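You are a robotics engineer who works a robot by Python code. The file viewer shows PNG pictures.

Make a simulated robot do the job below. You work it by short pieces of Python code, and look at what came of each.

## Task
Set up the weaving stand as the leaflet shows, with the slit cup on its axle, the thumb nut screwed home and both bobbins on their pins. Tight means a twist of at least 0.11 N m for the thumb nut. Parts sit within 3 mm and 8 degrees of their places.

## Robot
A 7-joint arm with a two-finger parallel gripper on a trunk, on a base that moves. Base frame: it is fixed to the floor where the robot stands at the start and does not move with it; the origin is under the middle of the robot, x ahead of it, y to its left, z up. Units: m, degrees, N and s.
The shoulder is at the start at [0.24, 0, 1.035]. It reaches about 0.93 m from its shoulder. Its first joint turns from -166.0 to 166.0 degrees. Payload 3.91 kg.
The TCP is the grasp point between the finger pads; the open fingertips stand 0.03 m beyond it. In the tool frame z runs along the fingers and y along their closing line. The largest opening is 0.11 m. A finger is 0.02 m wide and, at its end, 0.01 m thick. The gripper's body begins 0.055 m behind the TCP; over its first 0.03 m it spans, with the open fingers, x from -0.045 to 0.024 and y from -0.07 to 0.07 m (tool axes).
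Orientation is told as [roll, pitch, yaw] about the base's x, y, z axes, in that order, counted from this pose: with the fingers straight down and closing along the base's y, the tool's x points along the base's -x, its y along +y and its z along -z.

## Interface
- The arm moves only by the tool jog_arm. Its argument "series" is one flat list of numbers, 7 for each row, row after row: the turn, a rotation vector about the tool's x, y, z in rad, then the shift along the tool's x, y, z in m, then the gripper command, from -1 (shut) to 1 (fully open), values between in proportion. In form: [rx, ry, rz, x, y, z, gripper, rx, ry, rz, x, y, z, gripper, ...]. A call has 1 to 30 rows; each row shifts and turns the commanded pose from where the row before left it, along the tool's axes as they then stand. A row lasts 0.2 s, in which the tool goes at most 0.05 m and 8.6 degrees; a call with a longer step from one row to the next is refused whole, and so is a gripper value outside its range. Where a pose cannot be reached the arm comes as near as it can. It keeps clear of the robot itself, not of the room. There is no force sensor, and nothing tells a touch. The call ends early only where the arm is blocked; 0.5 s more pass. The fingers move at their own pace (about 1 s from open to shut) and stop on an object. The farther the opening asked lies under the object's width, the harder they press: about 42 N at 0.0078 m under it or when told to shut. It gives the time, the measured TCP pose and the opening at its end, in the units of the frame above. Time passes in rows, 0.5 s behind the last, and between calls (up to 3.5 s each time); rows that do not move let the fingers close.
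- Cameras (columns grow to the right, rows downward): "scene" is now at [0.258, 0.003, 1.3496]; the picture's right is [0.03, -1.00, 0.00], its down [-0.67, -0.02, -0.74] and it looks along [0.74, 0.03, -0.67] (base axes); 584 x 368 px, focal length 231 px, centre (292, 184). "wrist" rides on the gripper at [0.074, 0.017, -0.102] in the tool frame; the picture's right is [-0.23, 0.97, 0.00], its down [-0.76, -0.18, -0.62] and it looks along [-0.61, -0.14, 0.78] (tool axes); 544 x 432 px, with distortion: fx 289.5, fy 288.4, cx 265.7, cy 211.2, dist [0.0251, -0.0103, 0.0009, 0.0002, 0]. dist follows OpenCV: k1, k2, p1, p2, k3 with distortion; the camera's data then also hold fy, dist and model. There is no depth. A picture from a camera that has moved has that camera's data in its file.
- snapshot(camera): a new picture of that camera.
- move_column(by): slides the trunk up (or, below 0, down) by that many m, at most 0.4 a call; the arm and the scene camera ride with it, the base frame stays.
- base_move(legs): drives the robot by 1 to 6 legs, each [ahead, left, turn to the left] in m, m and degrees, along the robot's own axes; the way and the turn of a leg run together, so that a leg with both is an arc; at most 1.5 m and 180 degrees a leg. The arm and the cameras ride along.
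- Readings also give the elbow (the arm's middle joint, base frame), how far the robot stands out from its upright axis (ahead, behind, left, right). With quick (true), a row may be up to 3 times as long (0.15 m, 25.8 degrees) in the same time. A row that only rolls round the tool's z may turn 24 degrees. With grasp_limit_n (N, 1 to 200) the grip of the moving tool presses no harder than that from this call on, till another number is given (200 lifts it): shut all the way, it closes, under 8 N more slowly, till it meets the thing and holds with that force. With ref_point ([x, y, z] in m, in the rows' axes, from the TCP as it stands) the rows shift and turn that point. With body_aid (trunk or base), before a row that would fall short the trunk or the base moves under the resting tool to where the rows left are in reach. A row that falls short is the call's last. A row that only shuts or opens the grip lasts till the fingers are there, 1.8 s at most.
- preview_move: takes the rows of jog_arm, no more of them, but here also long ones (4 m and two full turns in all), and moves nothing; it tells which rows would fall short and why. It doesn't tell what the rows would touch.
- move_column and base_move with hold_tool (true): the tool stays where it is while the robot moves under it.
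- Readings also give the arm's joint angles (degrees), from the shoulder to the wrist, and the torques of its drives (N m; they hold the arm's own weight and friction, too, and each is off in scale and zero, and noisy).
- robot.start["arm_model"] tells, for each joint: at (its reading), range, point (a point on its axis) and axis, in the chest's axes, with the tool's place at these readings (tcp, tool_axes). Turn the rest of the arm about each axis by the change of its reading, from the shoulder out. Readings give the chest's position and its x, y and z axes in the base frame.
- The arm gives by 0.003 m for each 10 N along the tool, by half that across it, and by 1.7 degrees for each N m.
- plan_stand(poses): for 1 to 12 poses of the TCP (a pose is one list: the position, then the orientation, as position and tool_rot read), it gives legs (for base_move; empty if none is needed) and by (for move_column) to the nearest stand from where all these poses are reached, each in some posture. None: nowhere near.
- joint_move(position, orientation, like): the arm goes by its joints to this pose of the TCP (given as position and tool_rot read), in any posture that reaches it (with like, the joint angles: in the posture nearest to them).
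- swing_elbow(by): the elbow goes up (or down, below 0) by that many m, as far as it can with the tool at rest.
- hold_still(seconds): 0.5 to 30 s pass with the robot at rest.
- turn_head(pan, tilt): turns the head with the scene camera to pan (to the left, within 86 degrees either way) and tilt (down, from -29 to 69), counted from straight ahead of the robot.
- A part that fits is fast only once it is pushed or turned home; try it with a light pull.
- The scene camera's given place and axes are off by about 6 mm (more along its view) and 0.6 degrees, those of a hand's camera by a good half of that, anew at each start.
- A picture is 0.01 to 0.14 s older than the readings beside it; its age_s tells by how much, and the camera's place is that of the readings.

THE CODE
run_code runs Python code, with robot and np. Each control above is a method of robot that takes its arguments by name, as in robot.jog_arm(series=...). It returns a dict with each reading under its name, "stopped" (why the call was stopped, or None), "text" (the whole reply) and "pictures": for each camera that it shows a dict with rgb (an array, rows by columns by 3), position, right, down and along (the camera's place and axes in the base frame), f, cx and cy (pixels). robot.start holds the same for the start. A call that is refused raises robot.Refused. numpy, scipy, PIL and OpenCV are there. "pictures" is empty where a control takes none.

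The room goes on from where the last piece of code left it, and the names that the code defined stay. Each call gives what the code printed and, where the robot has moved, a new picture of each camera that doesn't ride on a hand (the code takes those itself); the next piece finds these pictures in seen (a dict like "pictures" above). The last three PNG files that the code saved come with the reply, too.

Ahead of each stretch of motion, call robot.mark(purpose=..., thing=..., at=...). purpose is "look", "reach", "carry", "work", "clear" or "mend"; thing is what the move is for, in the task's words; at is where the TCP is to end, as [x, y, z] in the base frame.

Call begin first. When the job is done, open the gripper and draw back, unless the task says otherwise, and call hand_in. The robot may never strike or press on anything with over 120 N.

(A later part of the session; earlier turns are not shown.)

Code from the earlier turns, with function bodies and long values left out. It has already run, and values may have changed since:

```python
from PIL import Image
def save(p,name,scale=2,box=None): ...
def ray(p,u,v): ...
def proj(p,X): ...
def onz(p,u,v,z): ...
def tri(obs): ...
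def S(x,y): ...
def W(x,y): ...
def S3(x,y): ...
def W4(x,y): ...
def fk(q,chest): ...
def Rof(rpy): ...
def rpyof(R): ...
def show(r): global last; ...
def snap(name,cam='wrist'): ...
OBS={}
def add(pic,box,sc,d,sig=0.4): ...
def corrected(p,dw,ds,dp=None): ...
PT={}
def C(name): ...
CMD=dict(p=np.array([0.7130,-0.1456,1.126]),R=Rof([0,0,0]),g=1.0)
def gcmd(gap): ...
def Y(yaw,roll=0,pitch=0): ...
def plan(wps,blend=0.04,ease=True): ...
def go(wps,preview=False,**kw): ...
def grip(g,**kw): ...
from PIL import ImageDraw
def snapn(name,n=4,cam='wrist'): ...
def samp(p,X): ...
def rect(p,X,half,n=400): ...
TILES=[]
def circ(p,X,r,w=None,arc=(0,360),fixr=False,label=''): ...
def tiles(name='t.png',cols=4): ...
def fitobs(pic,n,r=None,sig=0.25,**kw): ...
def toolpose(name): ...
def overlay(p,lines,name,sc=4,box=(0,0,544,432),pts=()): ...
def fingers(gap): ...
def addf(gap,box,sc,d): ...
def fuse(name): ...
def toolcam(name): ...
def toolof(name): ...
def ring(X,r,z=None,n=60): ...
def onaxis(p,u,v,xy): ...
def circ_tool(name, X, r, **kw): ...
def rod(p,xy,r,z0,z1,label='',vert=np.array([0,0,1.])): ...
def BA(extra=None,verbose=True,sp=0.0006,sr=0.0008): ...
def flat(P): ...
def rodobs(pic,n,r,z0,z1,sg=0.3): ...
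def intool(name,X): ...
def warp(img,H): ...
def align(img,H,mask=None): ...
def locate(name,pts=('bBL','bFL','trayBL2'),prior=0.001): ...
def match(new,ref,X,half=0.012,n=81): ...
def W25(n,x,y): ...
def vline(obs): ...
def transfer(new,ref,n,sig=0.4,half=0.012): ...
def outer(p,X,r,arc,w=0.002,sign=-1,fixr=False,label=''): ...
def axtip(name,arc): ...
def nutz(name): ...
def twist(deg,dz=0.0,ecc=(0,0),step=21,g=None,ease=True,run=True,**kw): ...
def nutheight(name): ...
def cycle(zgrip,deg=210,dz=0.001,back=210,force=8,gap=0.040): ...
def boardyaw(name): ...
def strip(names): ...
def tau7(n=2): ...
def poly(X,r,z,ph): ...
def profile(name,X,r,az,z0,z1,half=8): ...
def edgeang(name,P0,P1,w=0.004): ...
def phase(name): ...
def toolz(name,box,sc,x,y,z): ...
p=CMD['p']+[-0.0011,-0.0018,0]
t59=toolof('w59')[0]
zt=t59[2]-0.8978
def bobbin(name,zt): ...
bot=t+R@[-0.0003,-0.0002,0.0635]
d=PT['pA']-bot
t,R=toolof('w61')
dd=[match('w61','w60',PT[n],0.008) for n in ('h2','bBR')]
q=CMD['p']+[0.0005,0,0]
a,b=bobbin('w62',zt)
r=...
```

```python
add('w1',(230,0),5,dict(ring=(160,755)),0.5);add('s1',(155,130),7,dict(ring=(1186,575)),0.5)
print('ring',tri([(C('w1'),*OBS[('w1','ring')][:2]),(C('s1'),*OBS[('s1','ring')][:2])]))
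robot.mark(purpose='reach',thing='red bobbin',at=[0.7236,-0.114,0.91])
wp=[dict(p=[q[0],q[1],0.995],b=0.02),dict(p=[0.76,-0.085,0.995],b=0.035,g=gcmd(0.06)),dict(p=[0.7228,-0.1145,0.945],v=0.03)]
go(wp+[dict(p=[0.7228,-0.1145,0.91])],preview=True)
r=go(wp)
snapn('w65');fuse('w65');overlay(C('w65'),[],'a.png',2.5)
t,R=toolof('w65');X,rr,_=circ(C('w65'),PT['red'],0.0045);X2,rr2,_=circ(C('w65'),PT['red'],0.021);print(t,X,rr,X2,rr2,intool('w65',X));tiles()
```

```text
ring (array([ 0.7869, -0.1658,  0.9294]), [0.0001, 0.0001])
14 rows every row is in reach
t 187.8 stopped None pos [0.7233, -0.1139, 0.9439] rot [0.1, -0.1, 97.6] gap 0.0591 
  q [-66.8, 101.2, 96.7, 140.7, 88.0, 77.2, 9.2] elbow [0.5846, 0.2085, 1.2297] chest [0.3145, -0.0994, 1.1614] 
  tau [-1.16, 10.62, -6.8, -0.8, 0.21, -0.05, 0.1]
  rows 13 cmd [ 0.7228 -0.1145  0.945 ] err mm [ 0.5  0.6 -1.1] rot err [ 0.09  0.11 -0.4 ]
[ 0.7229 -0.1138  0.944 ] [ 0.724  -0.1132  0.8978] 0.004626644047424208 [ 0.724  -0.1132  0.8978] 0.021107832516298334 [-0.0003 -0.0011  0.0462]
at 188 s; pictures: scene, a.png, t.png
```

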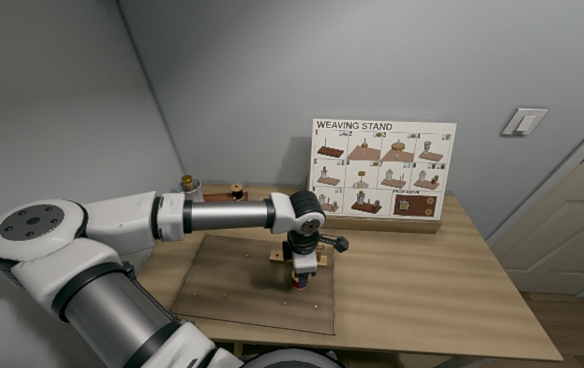

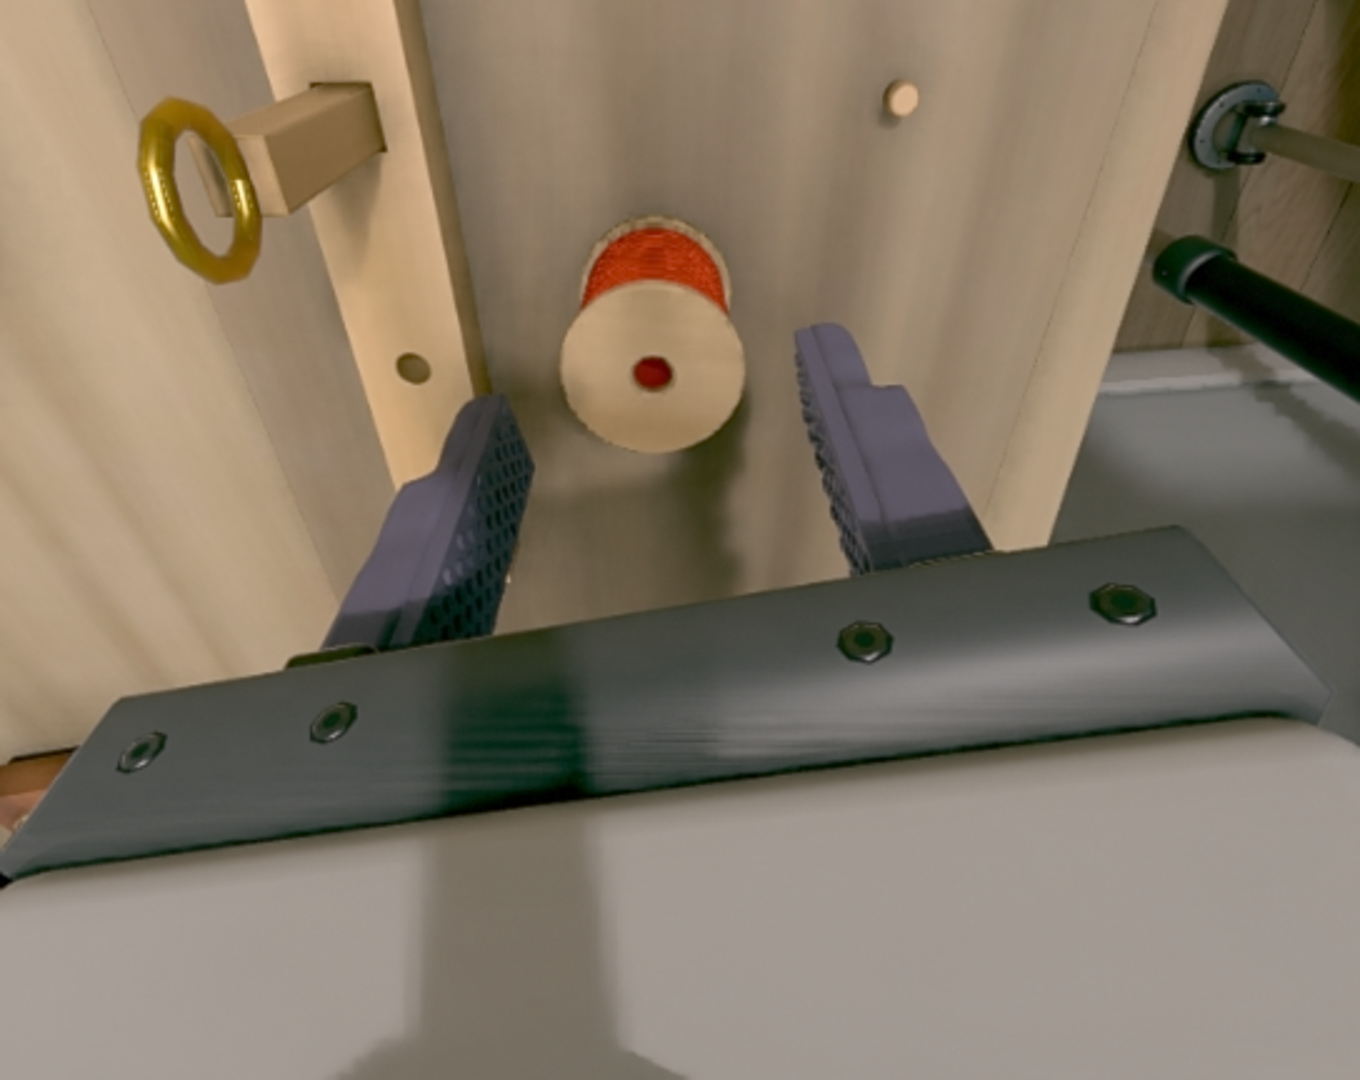

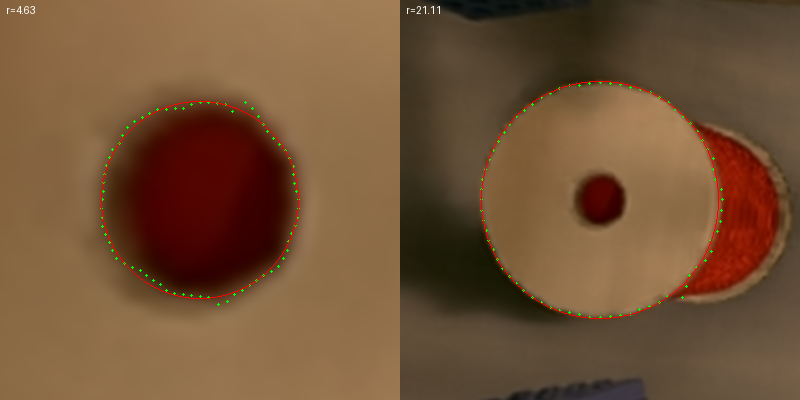

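```python
p=CMD['p']+[0.0009,0.0003,0];p[2]=0.911
r=go([dict(p=p,v=0.025)])
r=grip(-1,grasp_limit_n=15)
snapn('w66');fuse('w66');t66=toolof('w66')[0];print(t66);zt=t66[2]-0.8978
bobbin('w66',zt)
if 0.038<r['finger_gap']<0.044:
    robot.mark(purpose='carry',thing='red bobbin',at=[0.964,0.108,0.927])
    wp=[dict(p=[p[0],p[1],0.97],b=0.04),dict(p=[0.935,0.082,1.018],b=0.02),dict(p=[0.9630,0.1082,1.001],v=0.018)]
    r=go(wp)
    snapn('w67');fuse('w67');t,R=toolof('w67');a,b=bobbin('w67',zt)
    H,rr,_=circ(C('w67'),PT['h2'],0.0043,arc=(190,350),fixr=True,w=0.0018);print('h2 seen',H-PT['h2'])
    print([match('w67','w61',PT[n],0.008) for n in ('bFR','bBR')]);print('bottom',t+R@[b[0],b[1],0.0635],'pin',PT['pB'])
    overlay(C('w67'),[[PT['h1'],PT['pA']],[PT['h2'],PT['pB']]],'a.png',5,(100,20,400,220),pts=[PT['bFR'],PT['bBR']])
tiles()
```

```text
t 188.8 stopped None pos [0.7234, -0.1142, 0.9097] rot [0.1, -0.1, 97.6] gap 0.0591 
  q [-65.3, 98.9, 102.8, 139.9, 94.0, 75.1, 8.3] elbow [0.5968, 0.211, 1.2087] chest [0.3146, -0.0994, 1.1614] 
  tau [-1.21, 11.23, -7.04, 0.06, 0.21, -0.06, 0.04]
  rows 3 cmd [ 0.7237 -0.1142  0.911 ] err mm [-0.3  0.  -1.3] rot err [ 0.09  0.11 -0.4 ]
t 191.0 stopped None pos [0.7233, -0.1143, 0.9098] rot [0.1, -0.1, 97.6] gap 0.0405 
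  q [-65.3, 98.9, 102.7, 139.9, 94.0, 75.1, 8.3] elbow [0.5968, 0.211, 1.2087] chest [0.3146, -0.0994, 1.1614] 
  tau [-1.03, 11.25, -7.07, -0.17, 0.1, 0.0, 0.09]
  err mm [-0.4 -0.1 -1.2]
[ 0.7238 -0.114   0.9092]
w66 top [0.0004 0.0001 0.0114] 21.19 bottom flange [-0.0008 -0.0003  0.0609]
t 193.8 stopped None pos [0.9643, 0.1078, 0.9992] rot [0.2, -0.1, 97.6] gap 0.0402 
  q [-61.7, 99.6, 94.8, 82.2, 79.8, 86.8, 62.6] elbow [0.6124, 0.1947, 1.2194] chest [0.3146, -0.0994, 1.1614] 
  tau [-1.41, 18.57, -8.81, -1.47, 0.21, -0.09, 0.03]
  rows 12 cmd [0.963  0.1082 1.001 ] err mm [ 1.3 -0.4 -1.8] rot err [ 0.07  0.21 -0.4 ]
w67 top [0.0001 0.0002 0.0114] 21.52 bottom flange [-0.0001 -0.0001  0.0609]
h2 seen [-0.0001  0.0002  0.    ]
[(array([-0.0019,  0.0002,  0.    ]), 0.8593724685835414), (array([-0.0034, -0.0002,  0.    ]), 0.7712116958866163)]
bottom [0.9641 0.1075 0.9356] pin [0.9643 0.1077 0.9309]
at 194 s; pictures: scene, a.png, t.png
```

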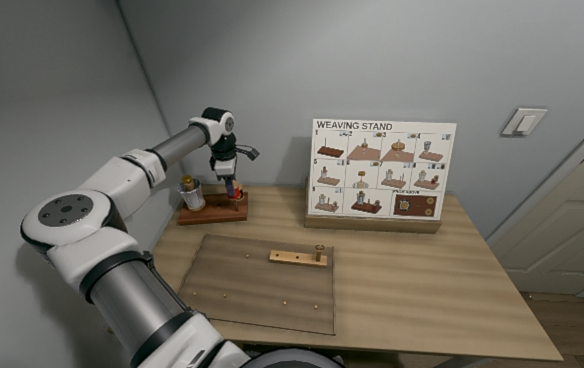

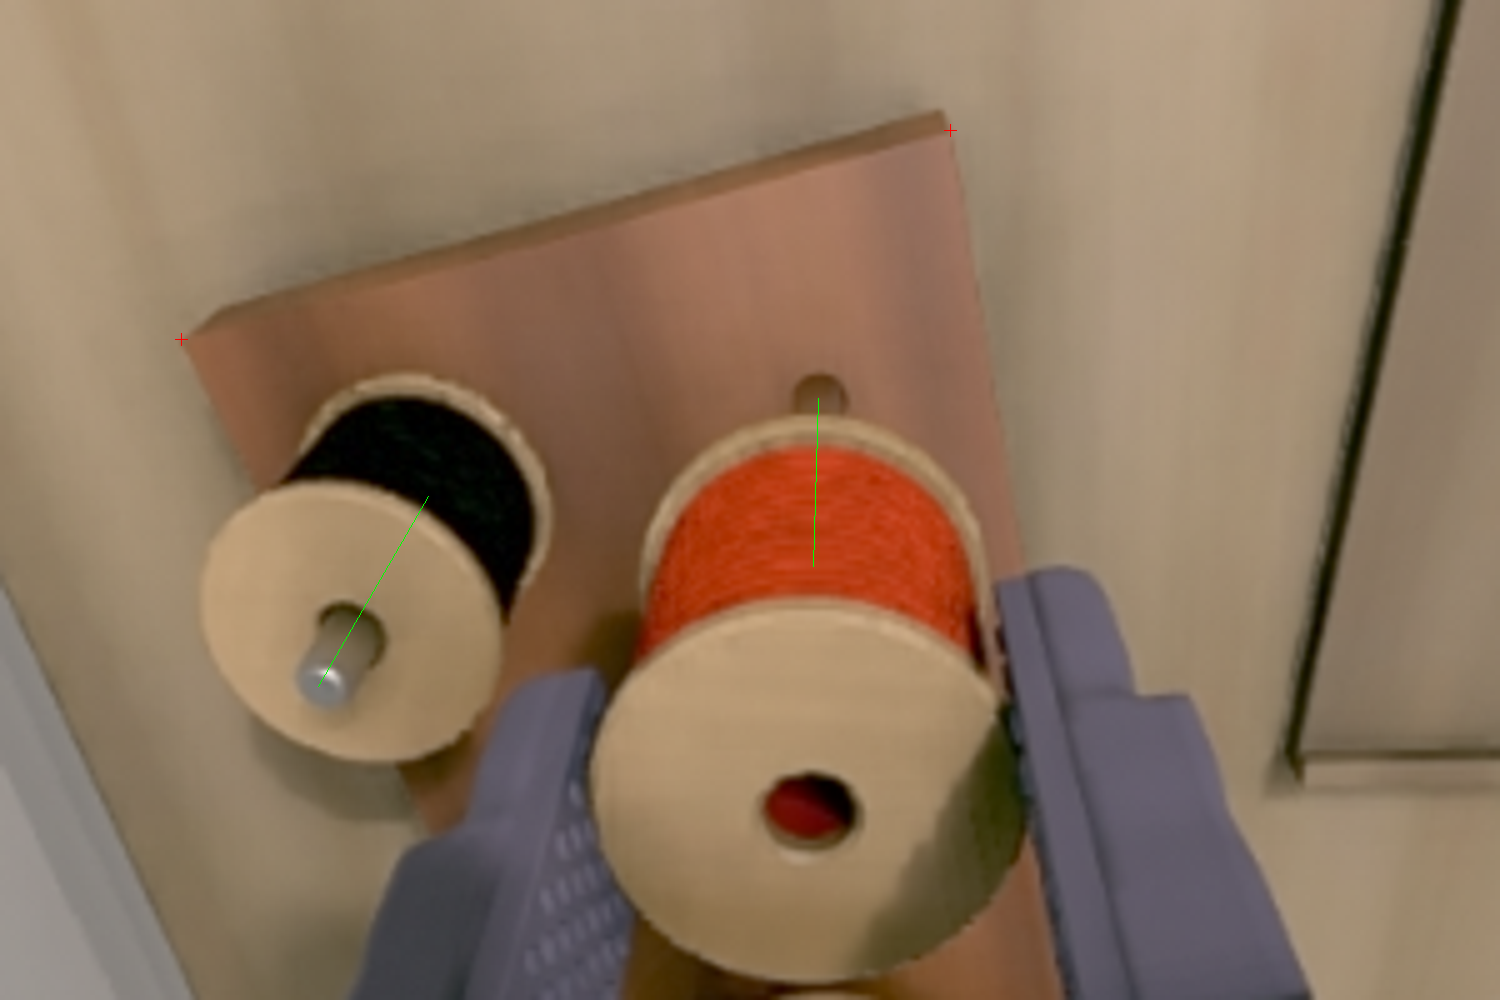

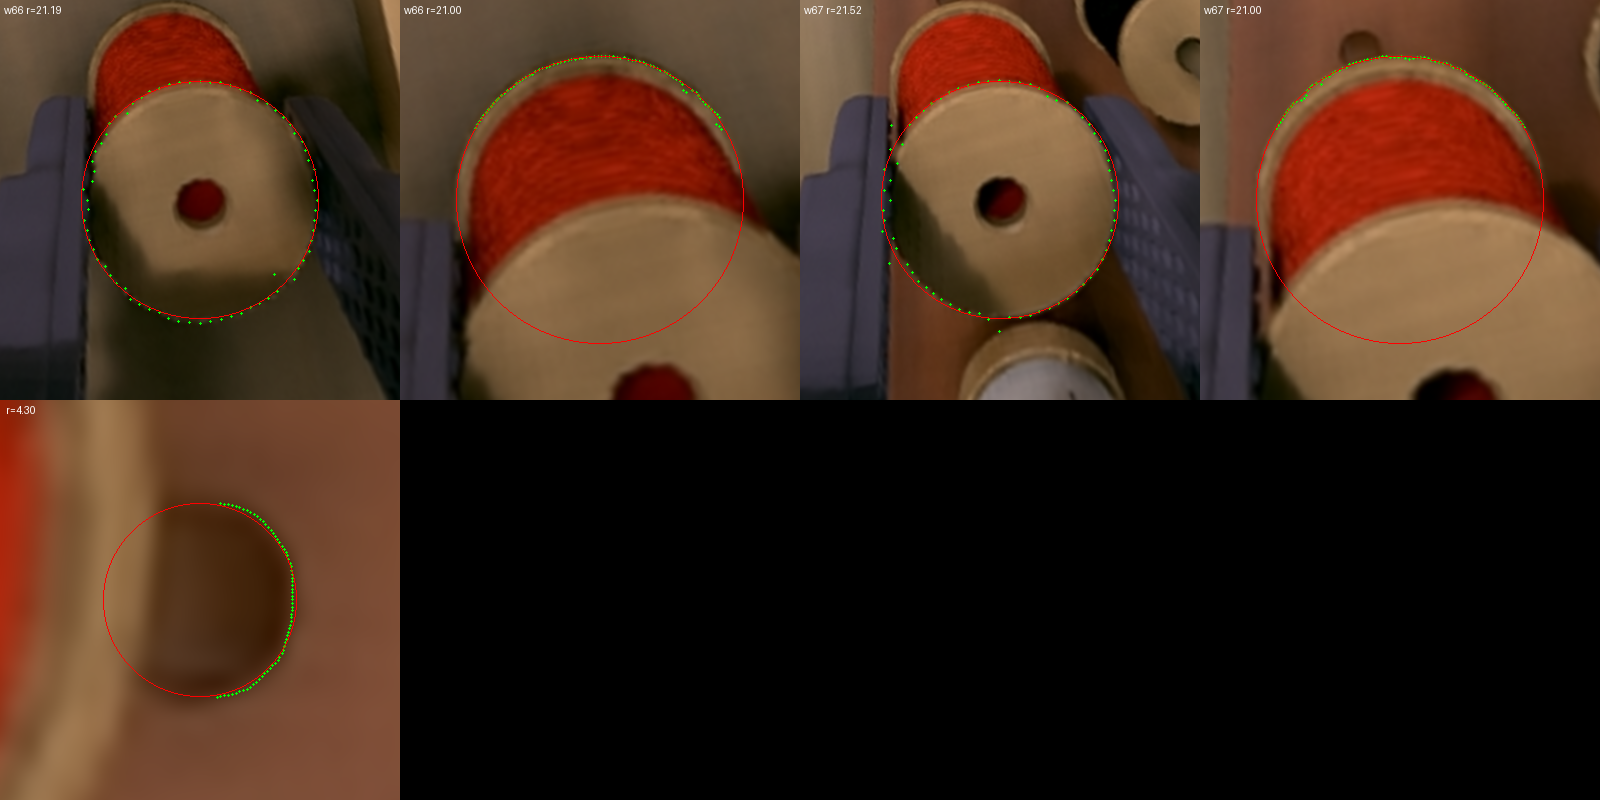

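```python
q=CMD['p'].copy()
r=go([dict(p=[q[0],q[1],0.984],v=0.005)])
snapn('w68',2);fuse('w68');a,b=bobbin('w68',zt);TILES.clear()
if r['joint torques'][1]>16.5 and np.linalg.norm(b[:2]-[-0.0001,-0.0001])<0.0015:
    r=go([dict(p=[q[0],q[1],0.936],v=0.022,b=0),dict(p=[q[0],q[1],0.9268],v=0.006)])
    if r['position'][2]<0.930:
        robot.mark(purpose='clear',thing='red bobbin',at=[0.964,0.108,0.985])
        r=grip(gcmd(0.053))
snapn('w69');fuse('w69');overlay(C('w69'),[],'a.png',5,(60,40,380,280))
overlay(C('w65'),[],'b.png',10,(45,20,185,160))
overlay(C('w53'),[],'c.png',10,(225,0,300,120))
```

```text
t 195.1 stopped None pos [0.9647, 0.1067, 0.9822] rot [0.2, -0.1, 97.6] gap 0.0402 
  q [-61.7, 98.5, 95.8, 82.5, 80.9, 85.5, 62.3] elbow [0.6153, 0.1958, 1.2132] chest [0.3146, -0.0994, 1.1614] 
  tau [-1.42, 18.54, -8.83, -1.72, 0.19, -0.09, 0.13]
  rows 5 cmd [0.963  0.1082 0.984 ] err mm [ 1.7 -1.5 -1.8] rot err [ 0.07  0.21 -0.4 ]
w68 top [0.0002 0.0003 0.0114] 21.28 bottom flange [-0.0001 -0.0001  0.0609]
t 196.6 stopped None pos [0.9652, 0.1076, 0.9249] rot [0.1, -0.1, 97.6] gap 0.0402 
  q [-61.2, 94.3, 99.5, 82.4, 84.5, 81.3, 61.9] elbow [0.6209, 0.1974, 1.1811] chest [0.3145, -0.0994, 1.1614] 
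  tau [-0.77, 18.62, -8.85, -1.18, 0.03, -0.08, 0.08]
  rows 6 cmd [0.963  0.1082 0.9268] err mm [ 2.2 -0.6 -1.9] rot err [ 0.09  0.11 -0.4 ]
t 197.4 stopped None pos [0.9653, 0.1074, 0.9249] rot [0.1, -0.1, 97.6] gap 0.0533 
  q [-61.2, 94.3, 99.5, 82.4, 84.5, 81.3, 61.9] elbow [0.6209, 0.1974, 1.1811] chest [0.3146, -0.0994, 1.1614] 
  tau [-1.15, 18.51, -8.78, -1.21, 0.14, -0.01, 0.08]
  err mm [ 2.3 -0.8 -1.9]
at 197 s; pictures: scene, a.png, b.png, c.png
```

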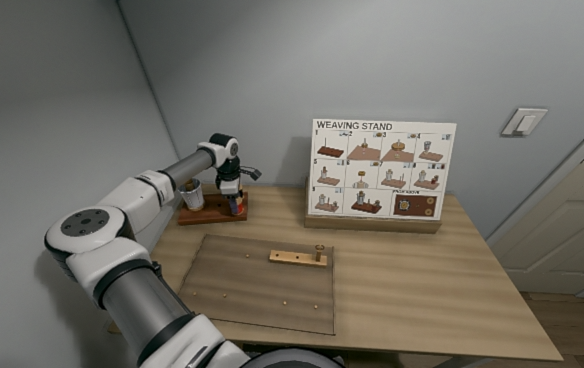

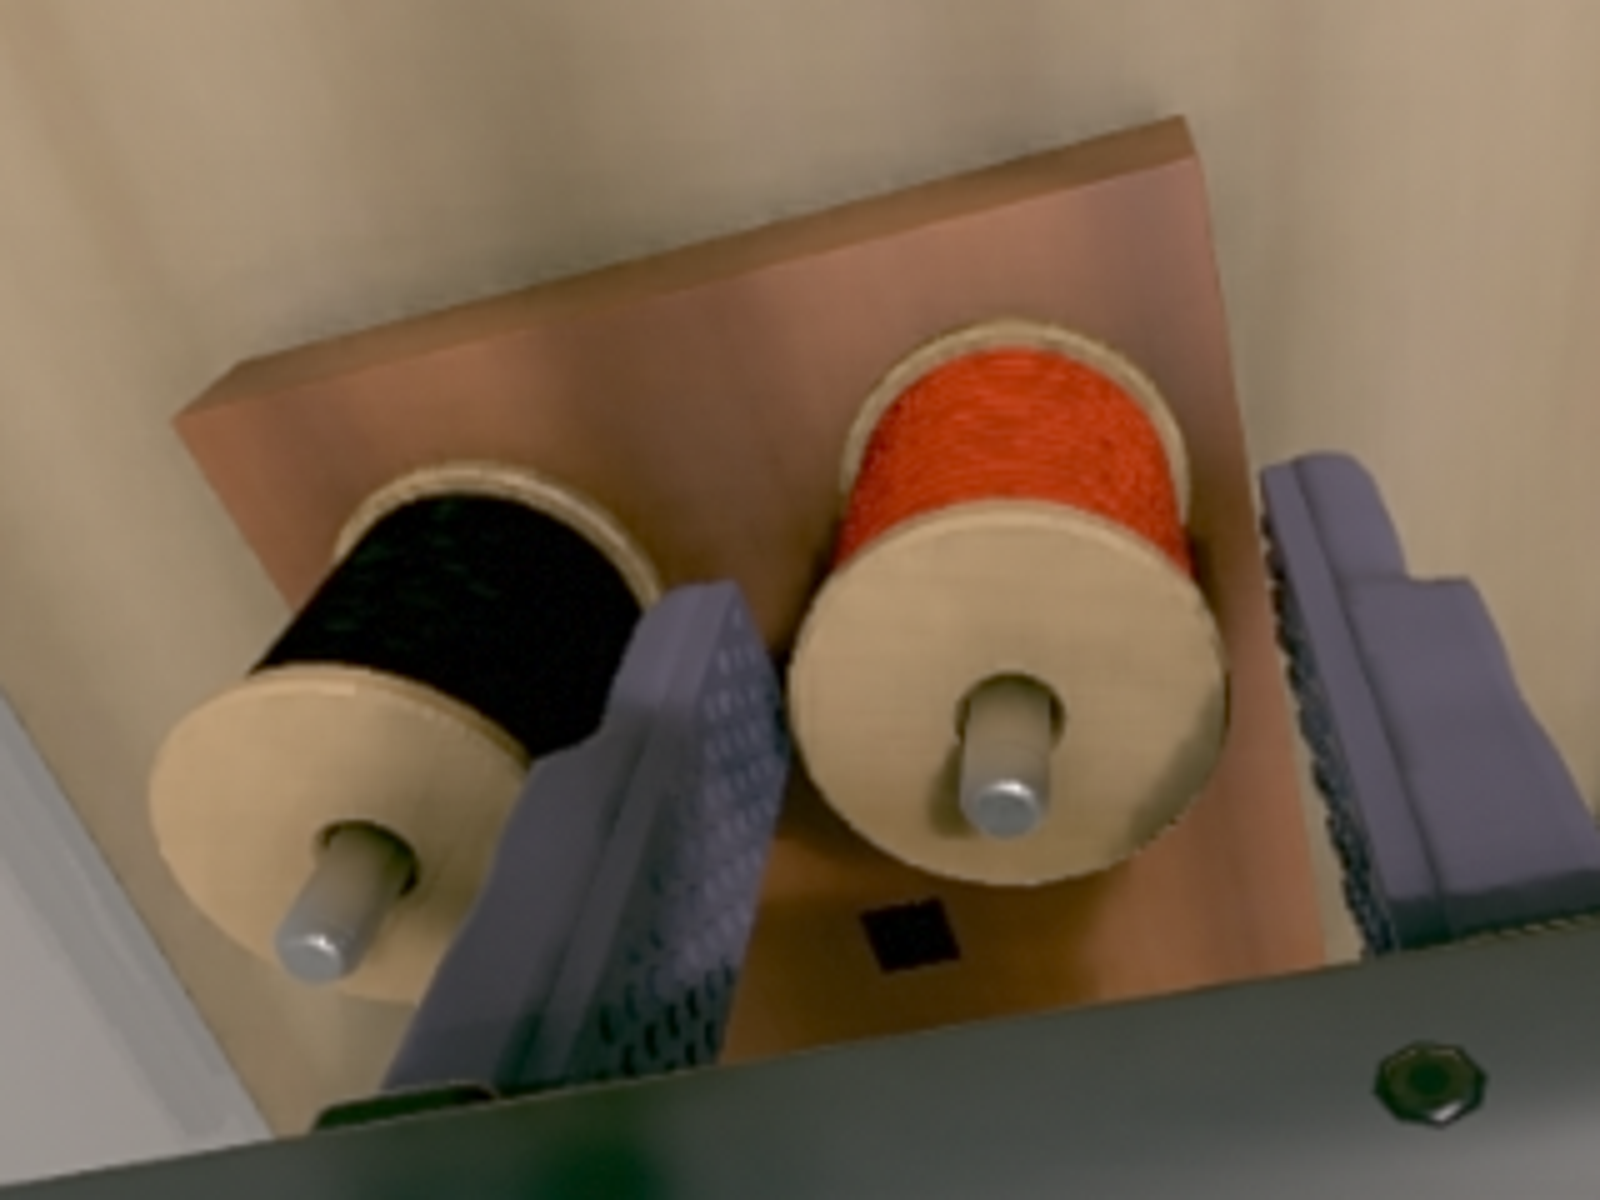

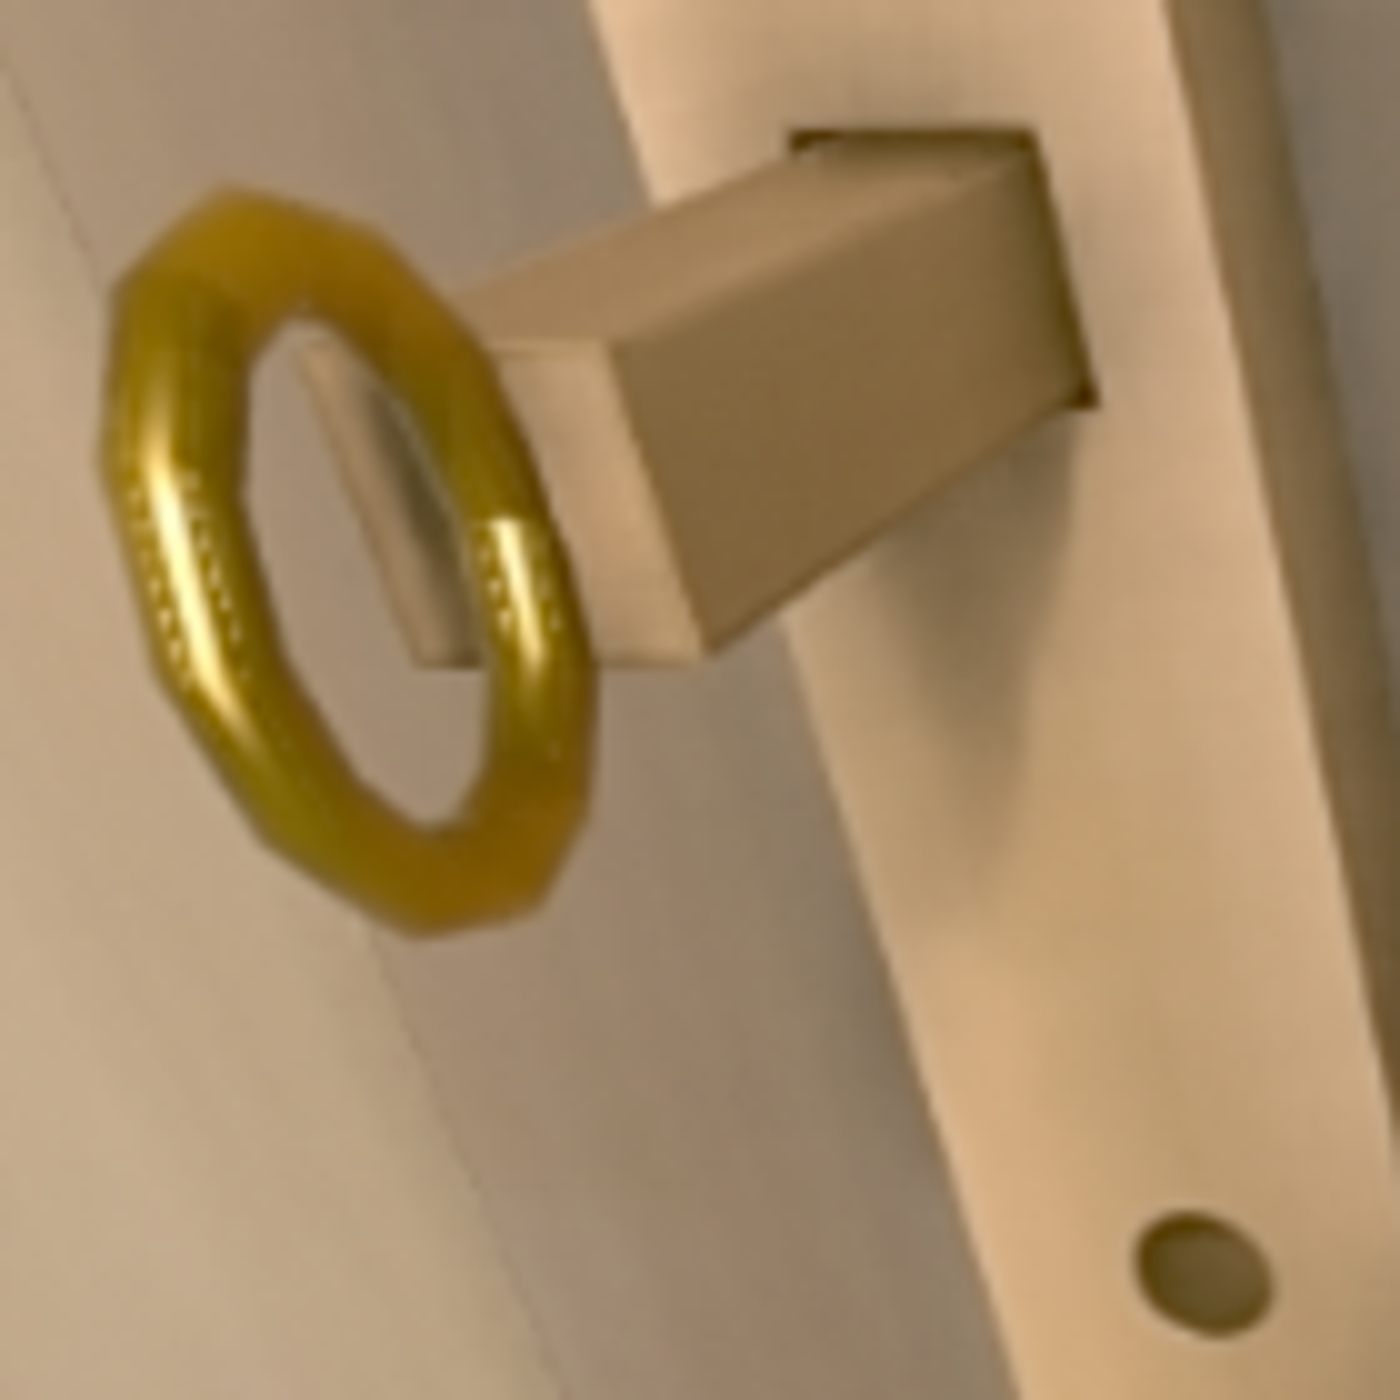

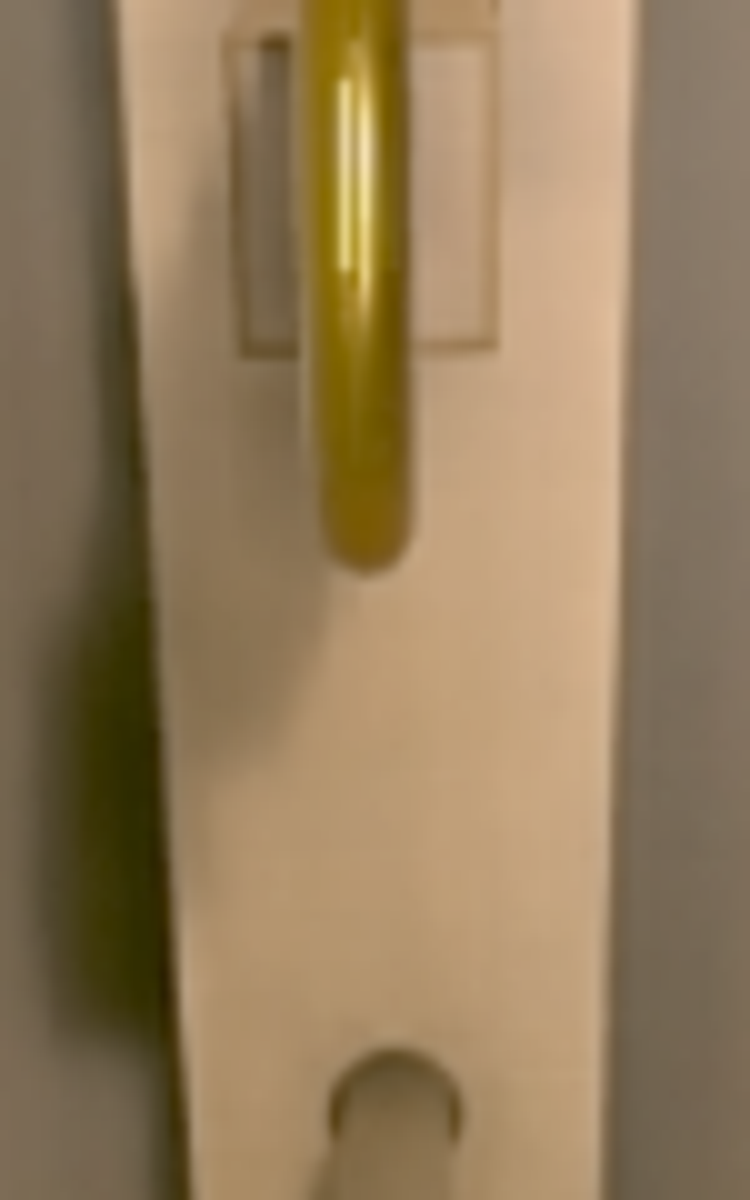

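```python
add('w65',(45,20),10,dict(qTL=(296,345),qTR=(608,342),qBR=(703,660),qBL=(418,663),pin2b=(1203,1273)),0.4)
add('w53',(225,0),10,dict(qTL=(225,37),qTR=(500,36),qBR=(497,349),qBL=(243,357),pin2b=(396,1113)),0.4)
fitobs('w65','red',r=0.0046);fitobs('w53','red',r=0.0046);TILES.clear()
add('w65',(0,0),2.5,dict(peg2=(902,98)),0.4);add('w53',(0,0),2.5,dict(peg1=(1058,319),pin1b=(664,453)),0.4)
BA(extra=flat,verbose=['qTL','qTR','qBR','qBL','ring','sq'])
Q=np.array([PT[n] for n in ['qTL','qTR','qBR','qBL']]);print('post top',Q.mean(0),'sides',np.linalg.norm(Q-np.roll(Q,1,0),axis=1))
v=(Q[2]+Q[3]-Q[0]-Q[1]);u=(Q[0]+Q[3]-Q[1]-Q[2]);print('az',np.degrees(np.arctan2(v[1],v[0])),np.degrees(np.arctan2(u[1],u[0])))
Hc=[onz(C('w65'),45+(x+.5)/10-.5,20+(y+.5)/10-.5,0.866) for x,y in [(790,130),(1033,128),(1098,405)]];print('rack hole',np.array(Hc),(Hc[0]+Hc[2])/2)
v=PT['pin1b']-PT['pin2b'];print('rack az',np.degrees(np.arctan2(v[1],v[0])));v=PT['h1']-PT['h2'];print('board short az',np.degrees(np.arctan2(v[1],v[0])))
Sq=np.array([onz(C('w5'),160+(x+.5)/7-.5,15+(y+.5)/7-.5,0.8636) for x,y in [(221,94),(322,84),(347,201),(250,215)]]);print('sq',Sq,np.linalg.norm(Sq-np.roll(Sq,1,0),axis=1))
print('rail corners',[toolz('w65',(0,0),2.5,x,y,-0.055) for x,y in [(120,697),(1182,525)]])
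zs=np.linspace(0.905,0.95,451);ys=np.linspace(-0.02,0.02,401);c0=Q.mean(0);dv=np.array([np.cos(np.radians(85.4)),np.sin(np.radians(85.4)),0])
P=np.r_[c0[:2],0]+zs[::-1,None,None]*np.array([0,0,1])+ys[None,:,None]*dv
im=Image.fromarray(np.clip(samp(C('w65'),P),0,255).astype(np.uint8)).resize((802,902));d=ImageDraw.Draw(im)
for z in np.arange(0.905,0.9501,0.005): y=(0.95-z)/0.045*902;d.line([0,y,30,y],fill=(0,0,255));d.text((32,y-5),'%.3f'%z,fill=(0,0,255))
d.line([401,0,401,902],fill=(0,255,0));im.save('a.png')
```

```text
w65 red [ 0.724  -0.1132  0.8978] r 4.63 duv 
w53 red [ 0.723  -0.1133  0.8978] r 4.53 duv 
dw [ 0.0021  0.0033 -0.0023 -0.0014 -0.0001 -0.0035] +- [0.0002 0.0007 0.001  0.0013 0.001  0.0009] cost 77.1
sq [0.9878 0.1795 0.8636] [0.3 0.4 1.3]
ring [ 0.7859 -0.1653  0.9314] [2.6 0.9 4.9]
qTL [ 0.791  -0.1723  0.9197] [0.5 0.4 1.5]
qTR [ 0.7791 -0.1712  0.919 ] [0.4 0.4 1.5]
qBR [ 0.7801 -0.1595  0.9197] [0.4 0.4 1.5]
qBL [ 0.7917 -0.1605  0.9202] [0.5 0.4 1.5]
bad {('w1', 'pin1t'): array([1.6, 0.4]), ('w29', 'slv2'): array([ 1.4, -0.5])}
post top [ 0.7855 -0.1659  0.9197] sides [0.0119 0.012  0.0117 0.0117]
az 85.79540537753083 -4.925923189546477
rack hole [[ 0.7918 -0.1729  0.866 ]
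 [ 0.7788 -0.1718  0.866 ]
 [ 0.7799 -0.1585  0.866 ]] [ 0.7858 -0.1657  0.866 ]
rack az 85.38696081792143
board short az 8.503787793023472
sq [[0.995  0.1737 0.8636]
 [0.9824 0.1722 0.8636]
 [0.9805 0.1848 0.8636]
 [0.993  0.1867 0.8636]] [0.0132 0.0127 0.0127 0.0127]
rail corners [array([ 0.0239, -0.0529, -0.055 ]), array([ 0.0238,  0.0542, -0.055 ])]
at 197 s; pictures: a.png
```

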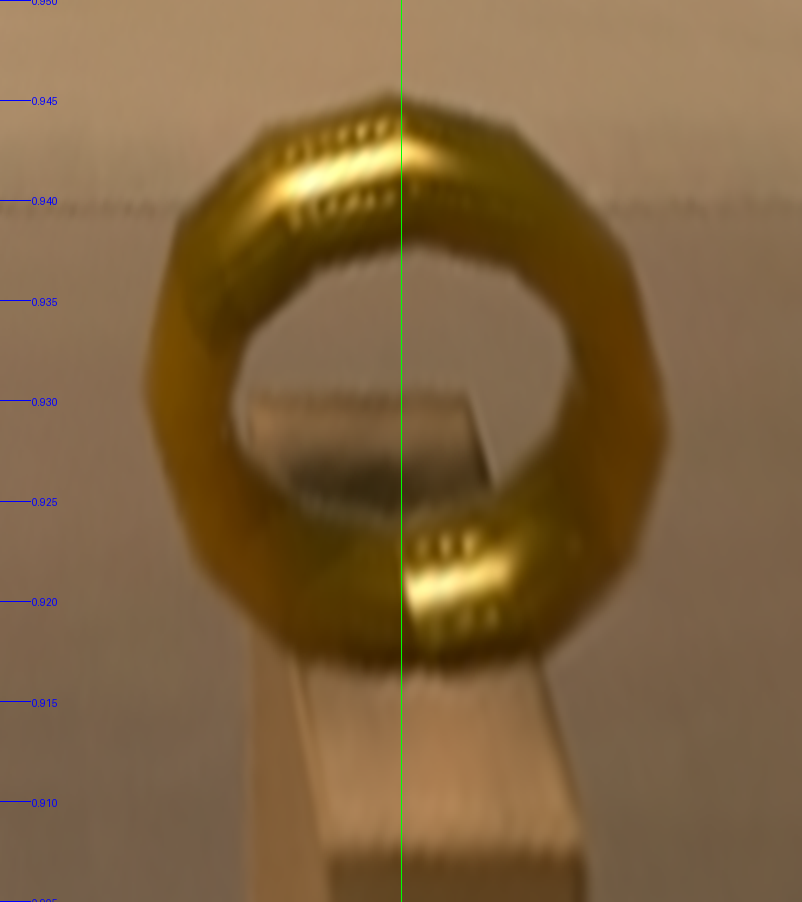

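```python
robot.mark(purpose='reach',thing='eye post',at=[0.7855,-0.166,0.9525])
wp=[dict(p=[q[0],q[1],0.995],b=0.02),dict(p=[0.805,-0.138,1.005],R=Y(85.8),b=0.025,g=gcmd(0.026)),dict(p=[0.785,-0.1662,0.985],v=0.02)]
r=go(wp)
snapn('w70');fuse('w70');overlay(C('w70'),[np.r_[Q,Q[:1]]],'a.png',10,(215,75,315,185));overlay(C('w70'),[],'b.png',2.5);print(toolof('w70'))
```

```text
t 200.2 stopped None pos [0.785, -0.1659, 0.9833] rot [-0.1, -0.4, 85.7] gap 0.0262 
  q [-54.3, 104.0, 91.6, 128.5, 80.1, 80.4, 21.1] elbow [0.6483, 0.1619, 1.2448] chest [0.3155, -0.0999, 1.1589] 
  tau [-1.18, 11.63, -7.86, -1.8, 0.12, -0.05, 0.11]
  rows 12 cmd [ 0.785  -0.1662  0.985 ] err mm [ 0.   0.3 -1.7] rot err [ 0.39 -0.13 -0.1 ]
(array([ 0.7841, -0.1657,  0.9826]), array([[-0.0747, -0.9972,  0.0016],
       [-0.9972,  0.0747,  0.0045],
       [-0.0046, -0.0013, -1.    ]]))
at 200 s; pictures: scene, a.png, b.png
```

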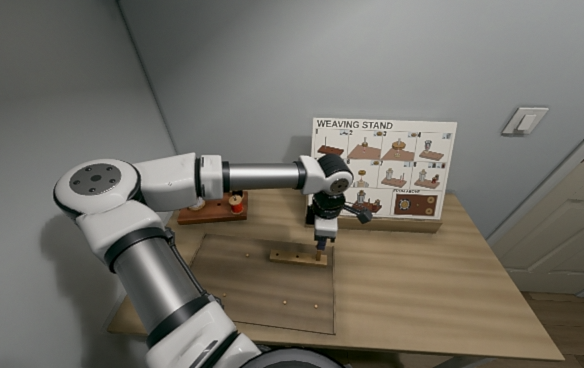

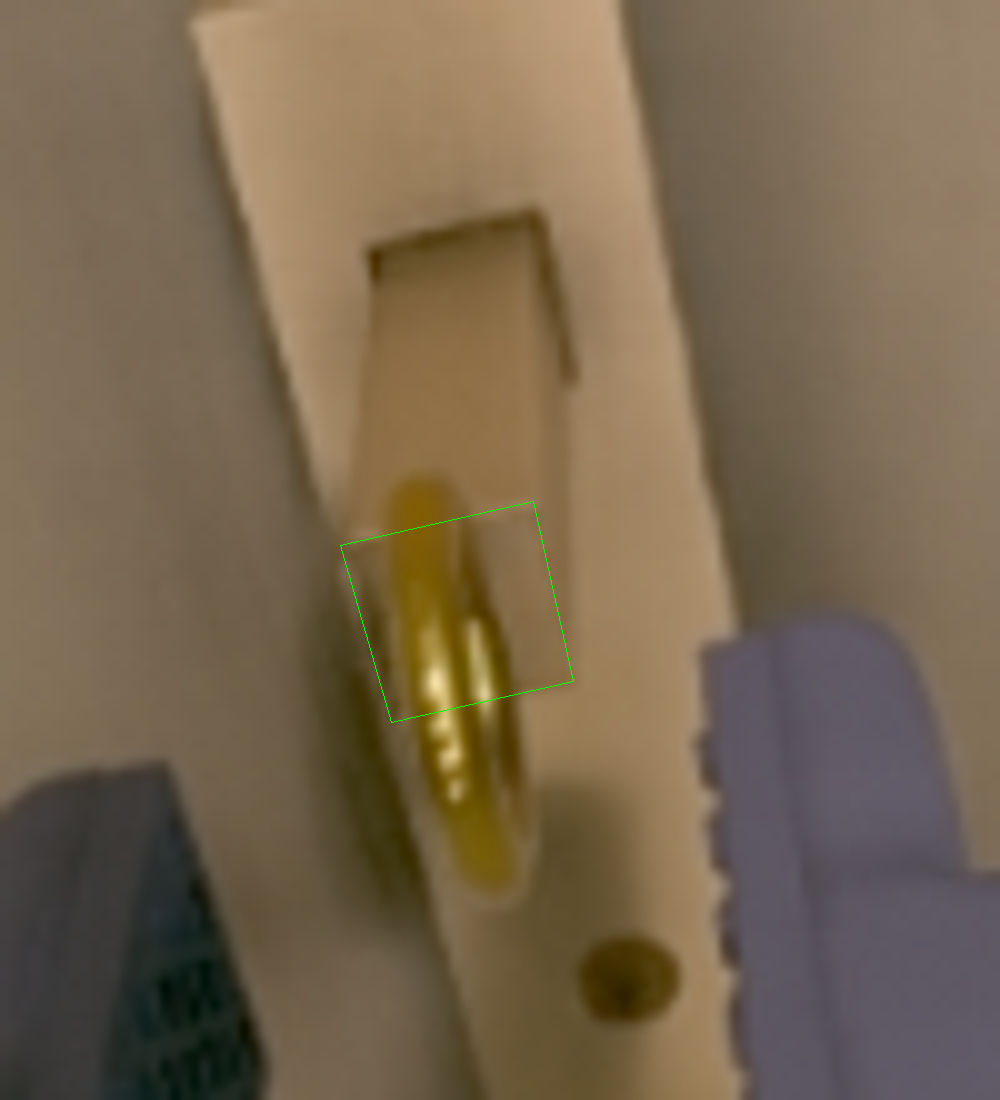

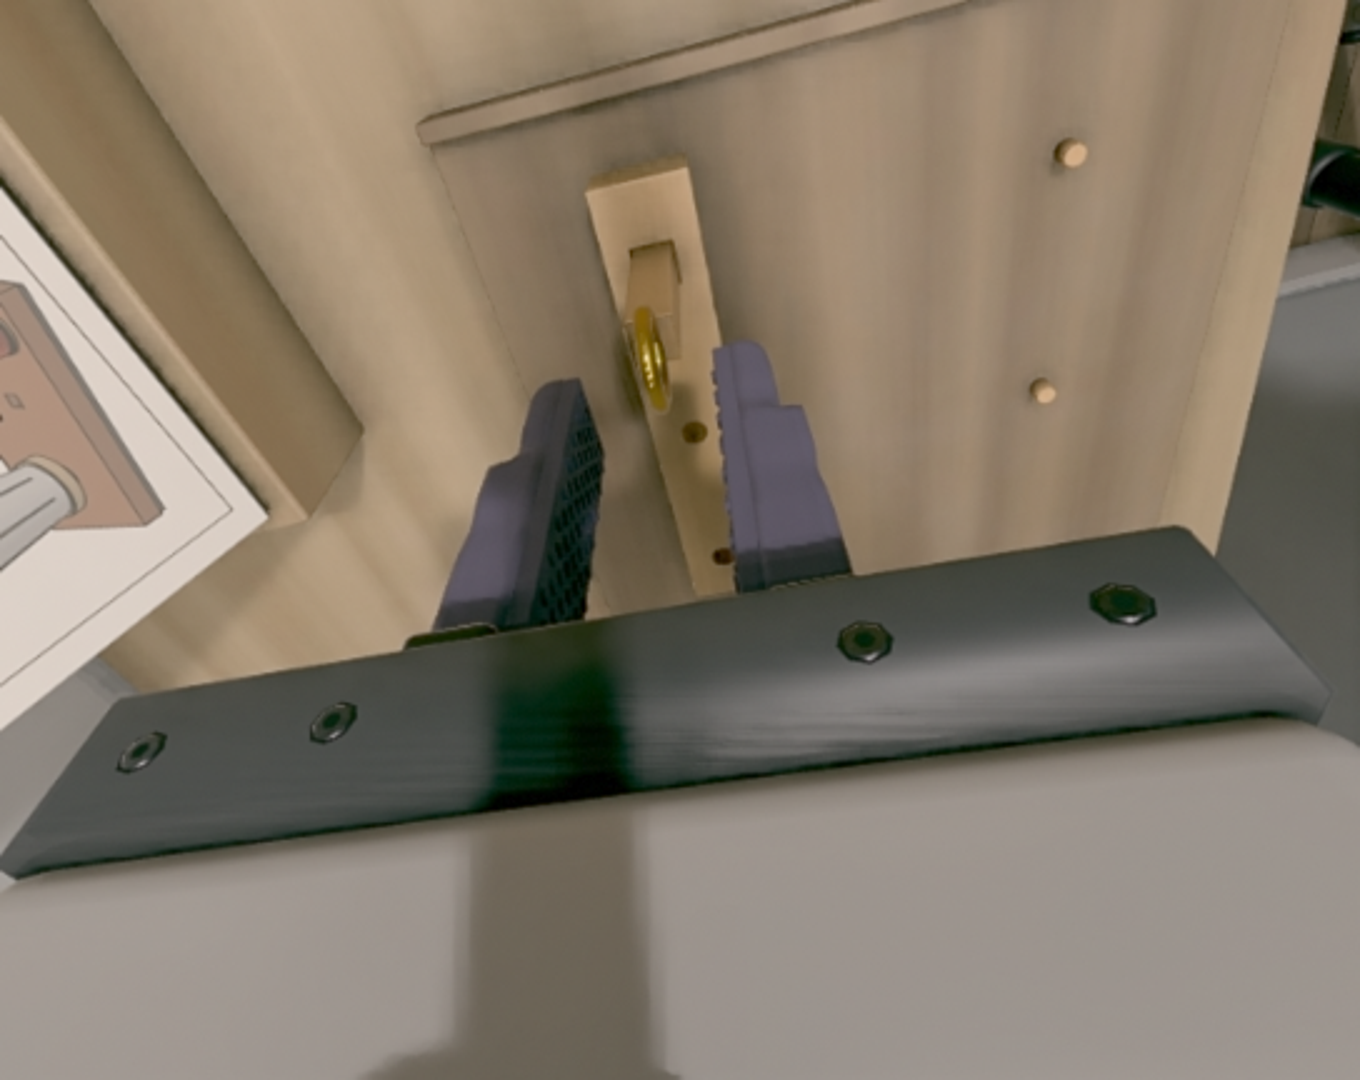

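```python
p=CMD['p']+[0.0010,0.0001,0];p[2]=0.9545
r=go([dict(p=p,v=0.02,g=gcmd(0.016))])
r=grip(-1,grasp_limit_n=25)
snapn('w71');fuse('w71');print(toolof('w71'))
def box(cx,cy,z,h=0.006): return [[cx+a*h,cy+b*h,z] for a,b in [(1,1),(1,-1),(-1,-1),(-1,1),(1,1)]]
t,R=toolof('w71');zr=t[2]-0.866
overlay(toolcam('w71'),[],'a.png',12,(222,85,302,205))
```

```text
t 201.3 stopped None pos [0.7866, -0.1662, 0.9523] rot [0.0, -0.3, 85.7] gap 0.0174 
  q [-53.3, 102.0, 95.9, 128.3, 84.1, 78.3, 20.5] elbow [0.6531, 0.1606, 1.2302] chest [0.3156, -0.1, 1.1589] 
  tau [-1.51, 12.38, -7.86, -1.27, 0.22, -0.11, 0.04]
  rows 3 cmd [ 0.786  -0.1661  0.9545] err mm [ 0.6 -0.1 -2.2] rot err [ 0.3  -0.02 -0.1 ]
t 202.0 stopped None pos [0.7865, -0.1661, 0.9523] rot [0.0, -0.3, 85.7] gap 0.0041 
  q [-53.3, 102.0, 95.9, 128.4, 84.2, 78.3, 20.5] elbow [0.6531, 0.1606, 1.2302] chest [0.3156, -0.1, 1.1589] 
  tau [-0.91, 12.43, -7.83, -1.46, 0.11, 0.01, 0.09]
  err mm [ 0.5  0.  -2.2]
(array([ 0.7858, -0.1659,  0.9526]), array([[-0.074 , -0.9973, -0.0002],
       [-0.9972,  0.074 ,  0.0045],
       [-0.0045,  0.0005, -1.    ]]))
at 202 s; pictures: scene, a.png
```

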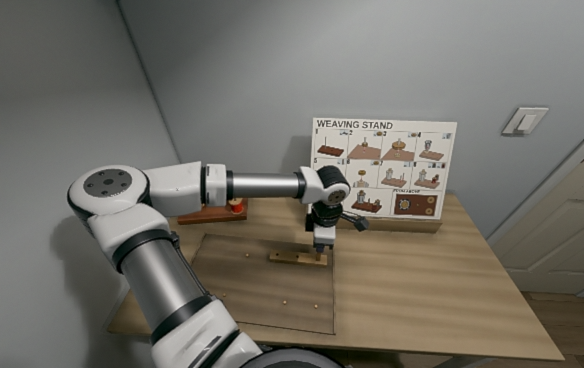

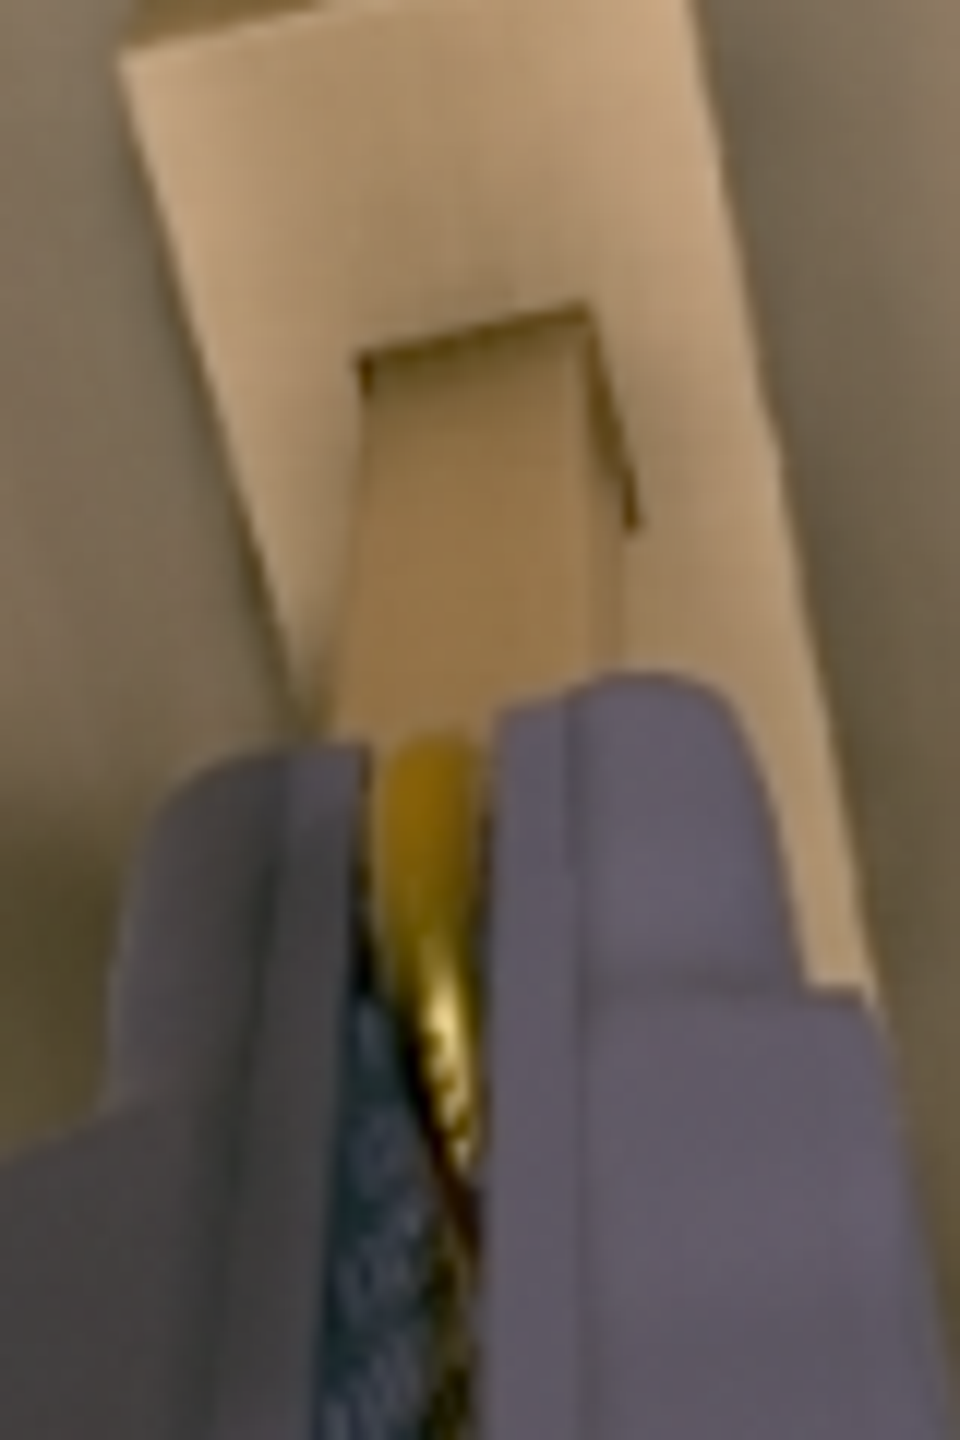

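```python
robot.mark(purpose='carry',thing='eye post',at=[0.988,0.1795,0.950])
p0=CMD['p'].copy()
W=[dict(p=p0+[0,0,0.026],R=Y(85.8),g=-1,v=0.009,b=0.0),
   dict(p=np.array([0.790,-0.158,1.055]),R=Y(85.8),g=-1,v=0.03,b=0.03),
   dict(p=np.array([0.975,0.160,1.062]),R=Y(10),g=-1,v=0.04,b=0.03),
   dict(p=np.array([0.9862,0.1800,1.02]),R=Y(8.4),g=-1,v=0.02,b=0.0),
   dict(p=np.array([0.9862,0.1800,0.985]),R=Y(8.4),g=-1,v=0.015,b=0.0)]
rows,pts,RR,gg=plan(W)
print(len(rows));print(np.round(pts,4))
go(W,preview=True)
```

```text
21
[[ 0.786  -0.1661  0.9575]
 [ 0.786  -0.1661  0.9656]
 [ 0.786  -0.1661  0.9746]
 [ 0.7865 -0.165   0.9904]
 [ 0.7881 -0.1618  1.02  ]
 [ 0.7931 -0.1528  1.0472]
 [ 0.809  -0.1254  1.0557]
 [ 0.8284 -0.092   1.0565]
 [ 0.8478 -0.0586  1.0572]
 [ 0.8673 -0.0252  1.0579]
 [ 0.8867  0.0082  1.0587]
 [ 0.9061  0.0417  1.0594]
 [ 0.9256  0.0751  1.0601]
 [ 0.945   0.1085  1.0609]
 [ 0.9642  0.1415  1.0611]
 [ 0.9764  0.1626  1.0516]
 [ 0.982   0.1726  1.0356]
 [ 0.9862  0.18    1.0184]
 [ 0.9862  0.18    1.0035]
 [ 0.9862  0.18    0.9899]
 [ 0.9862  0.18    0.985 ]]
21 rows every row is in reach
at 202 s; pictures: scene
```

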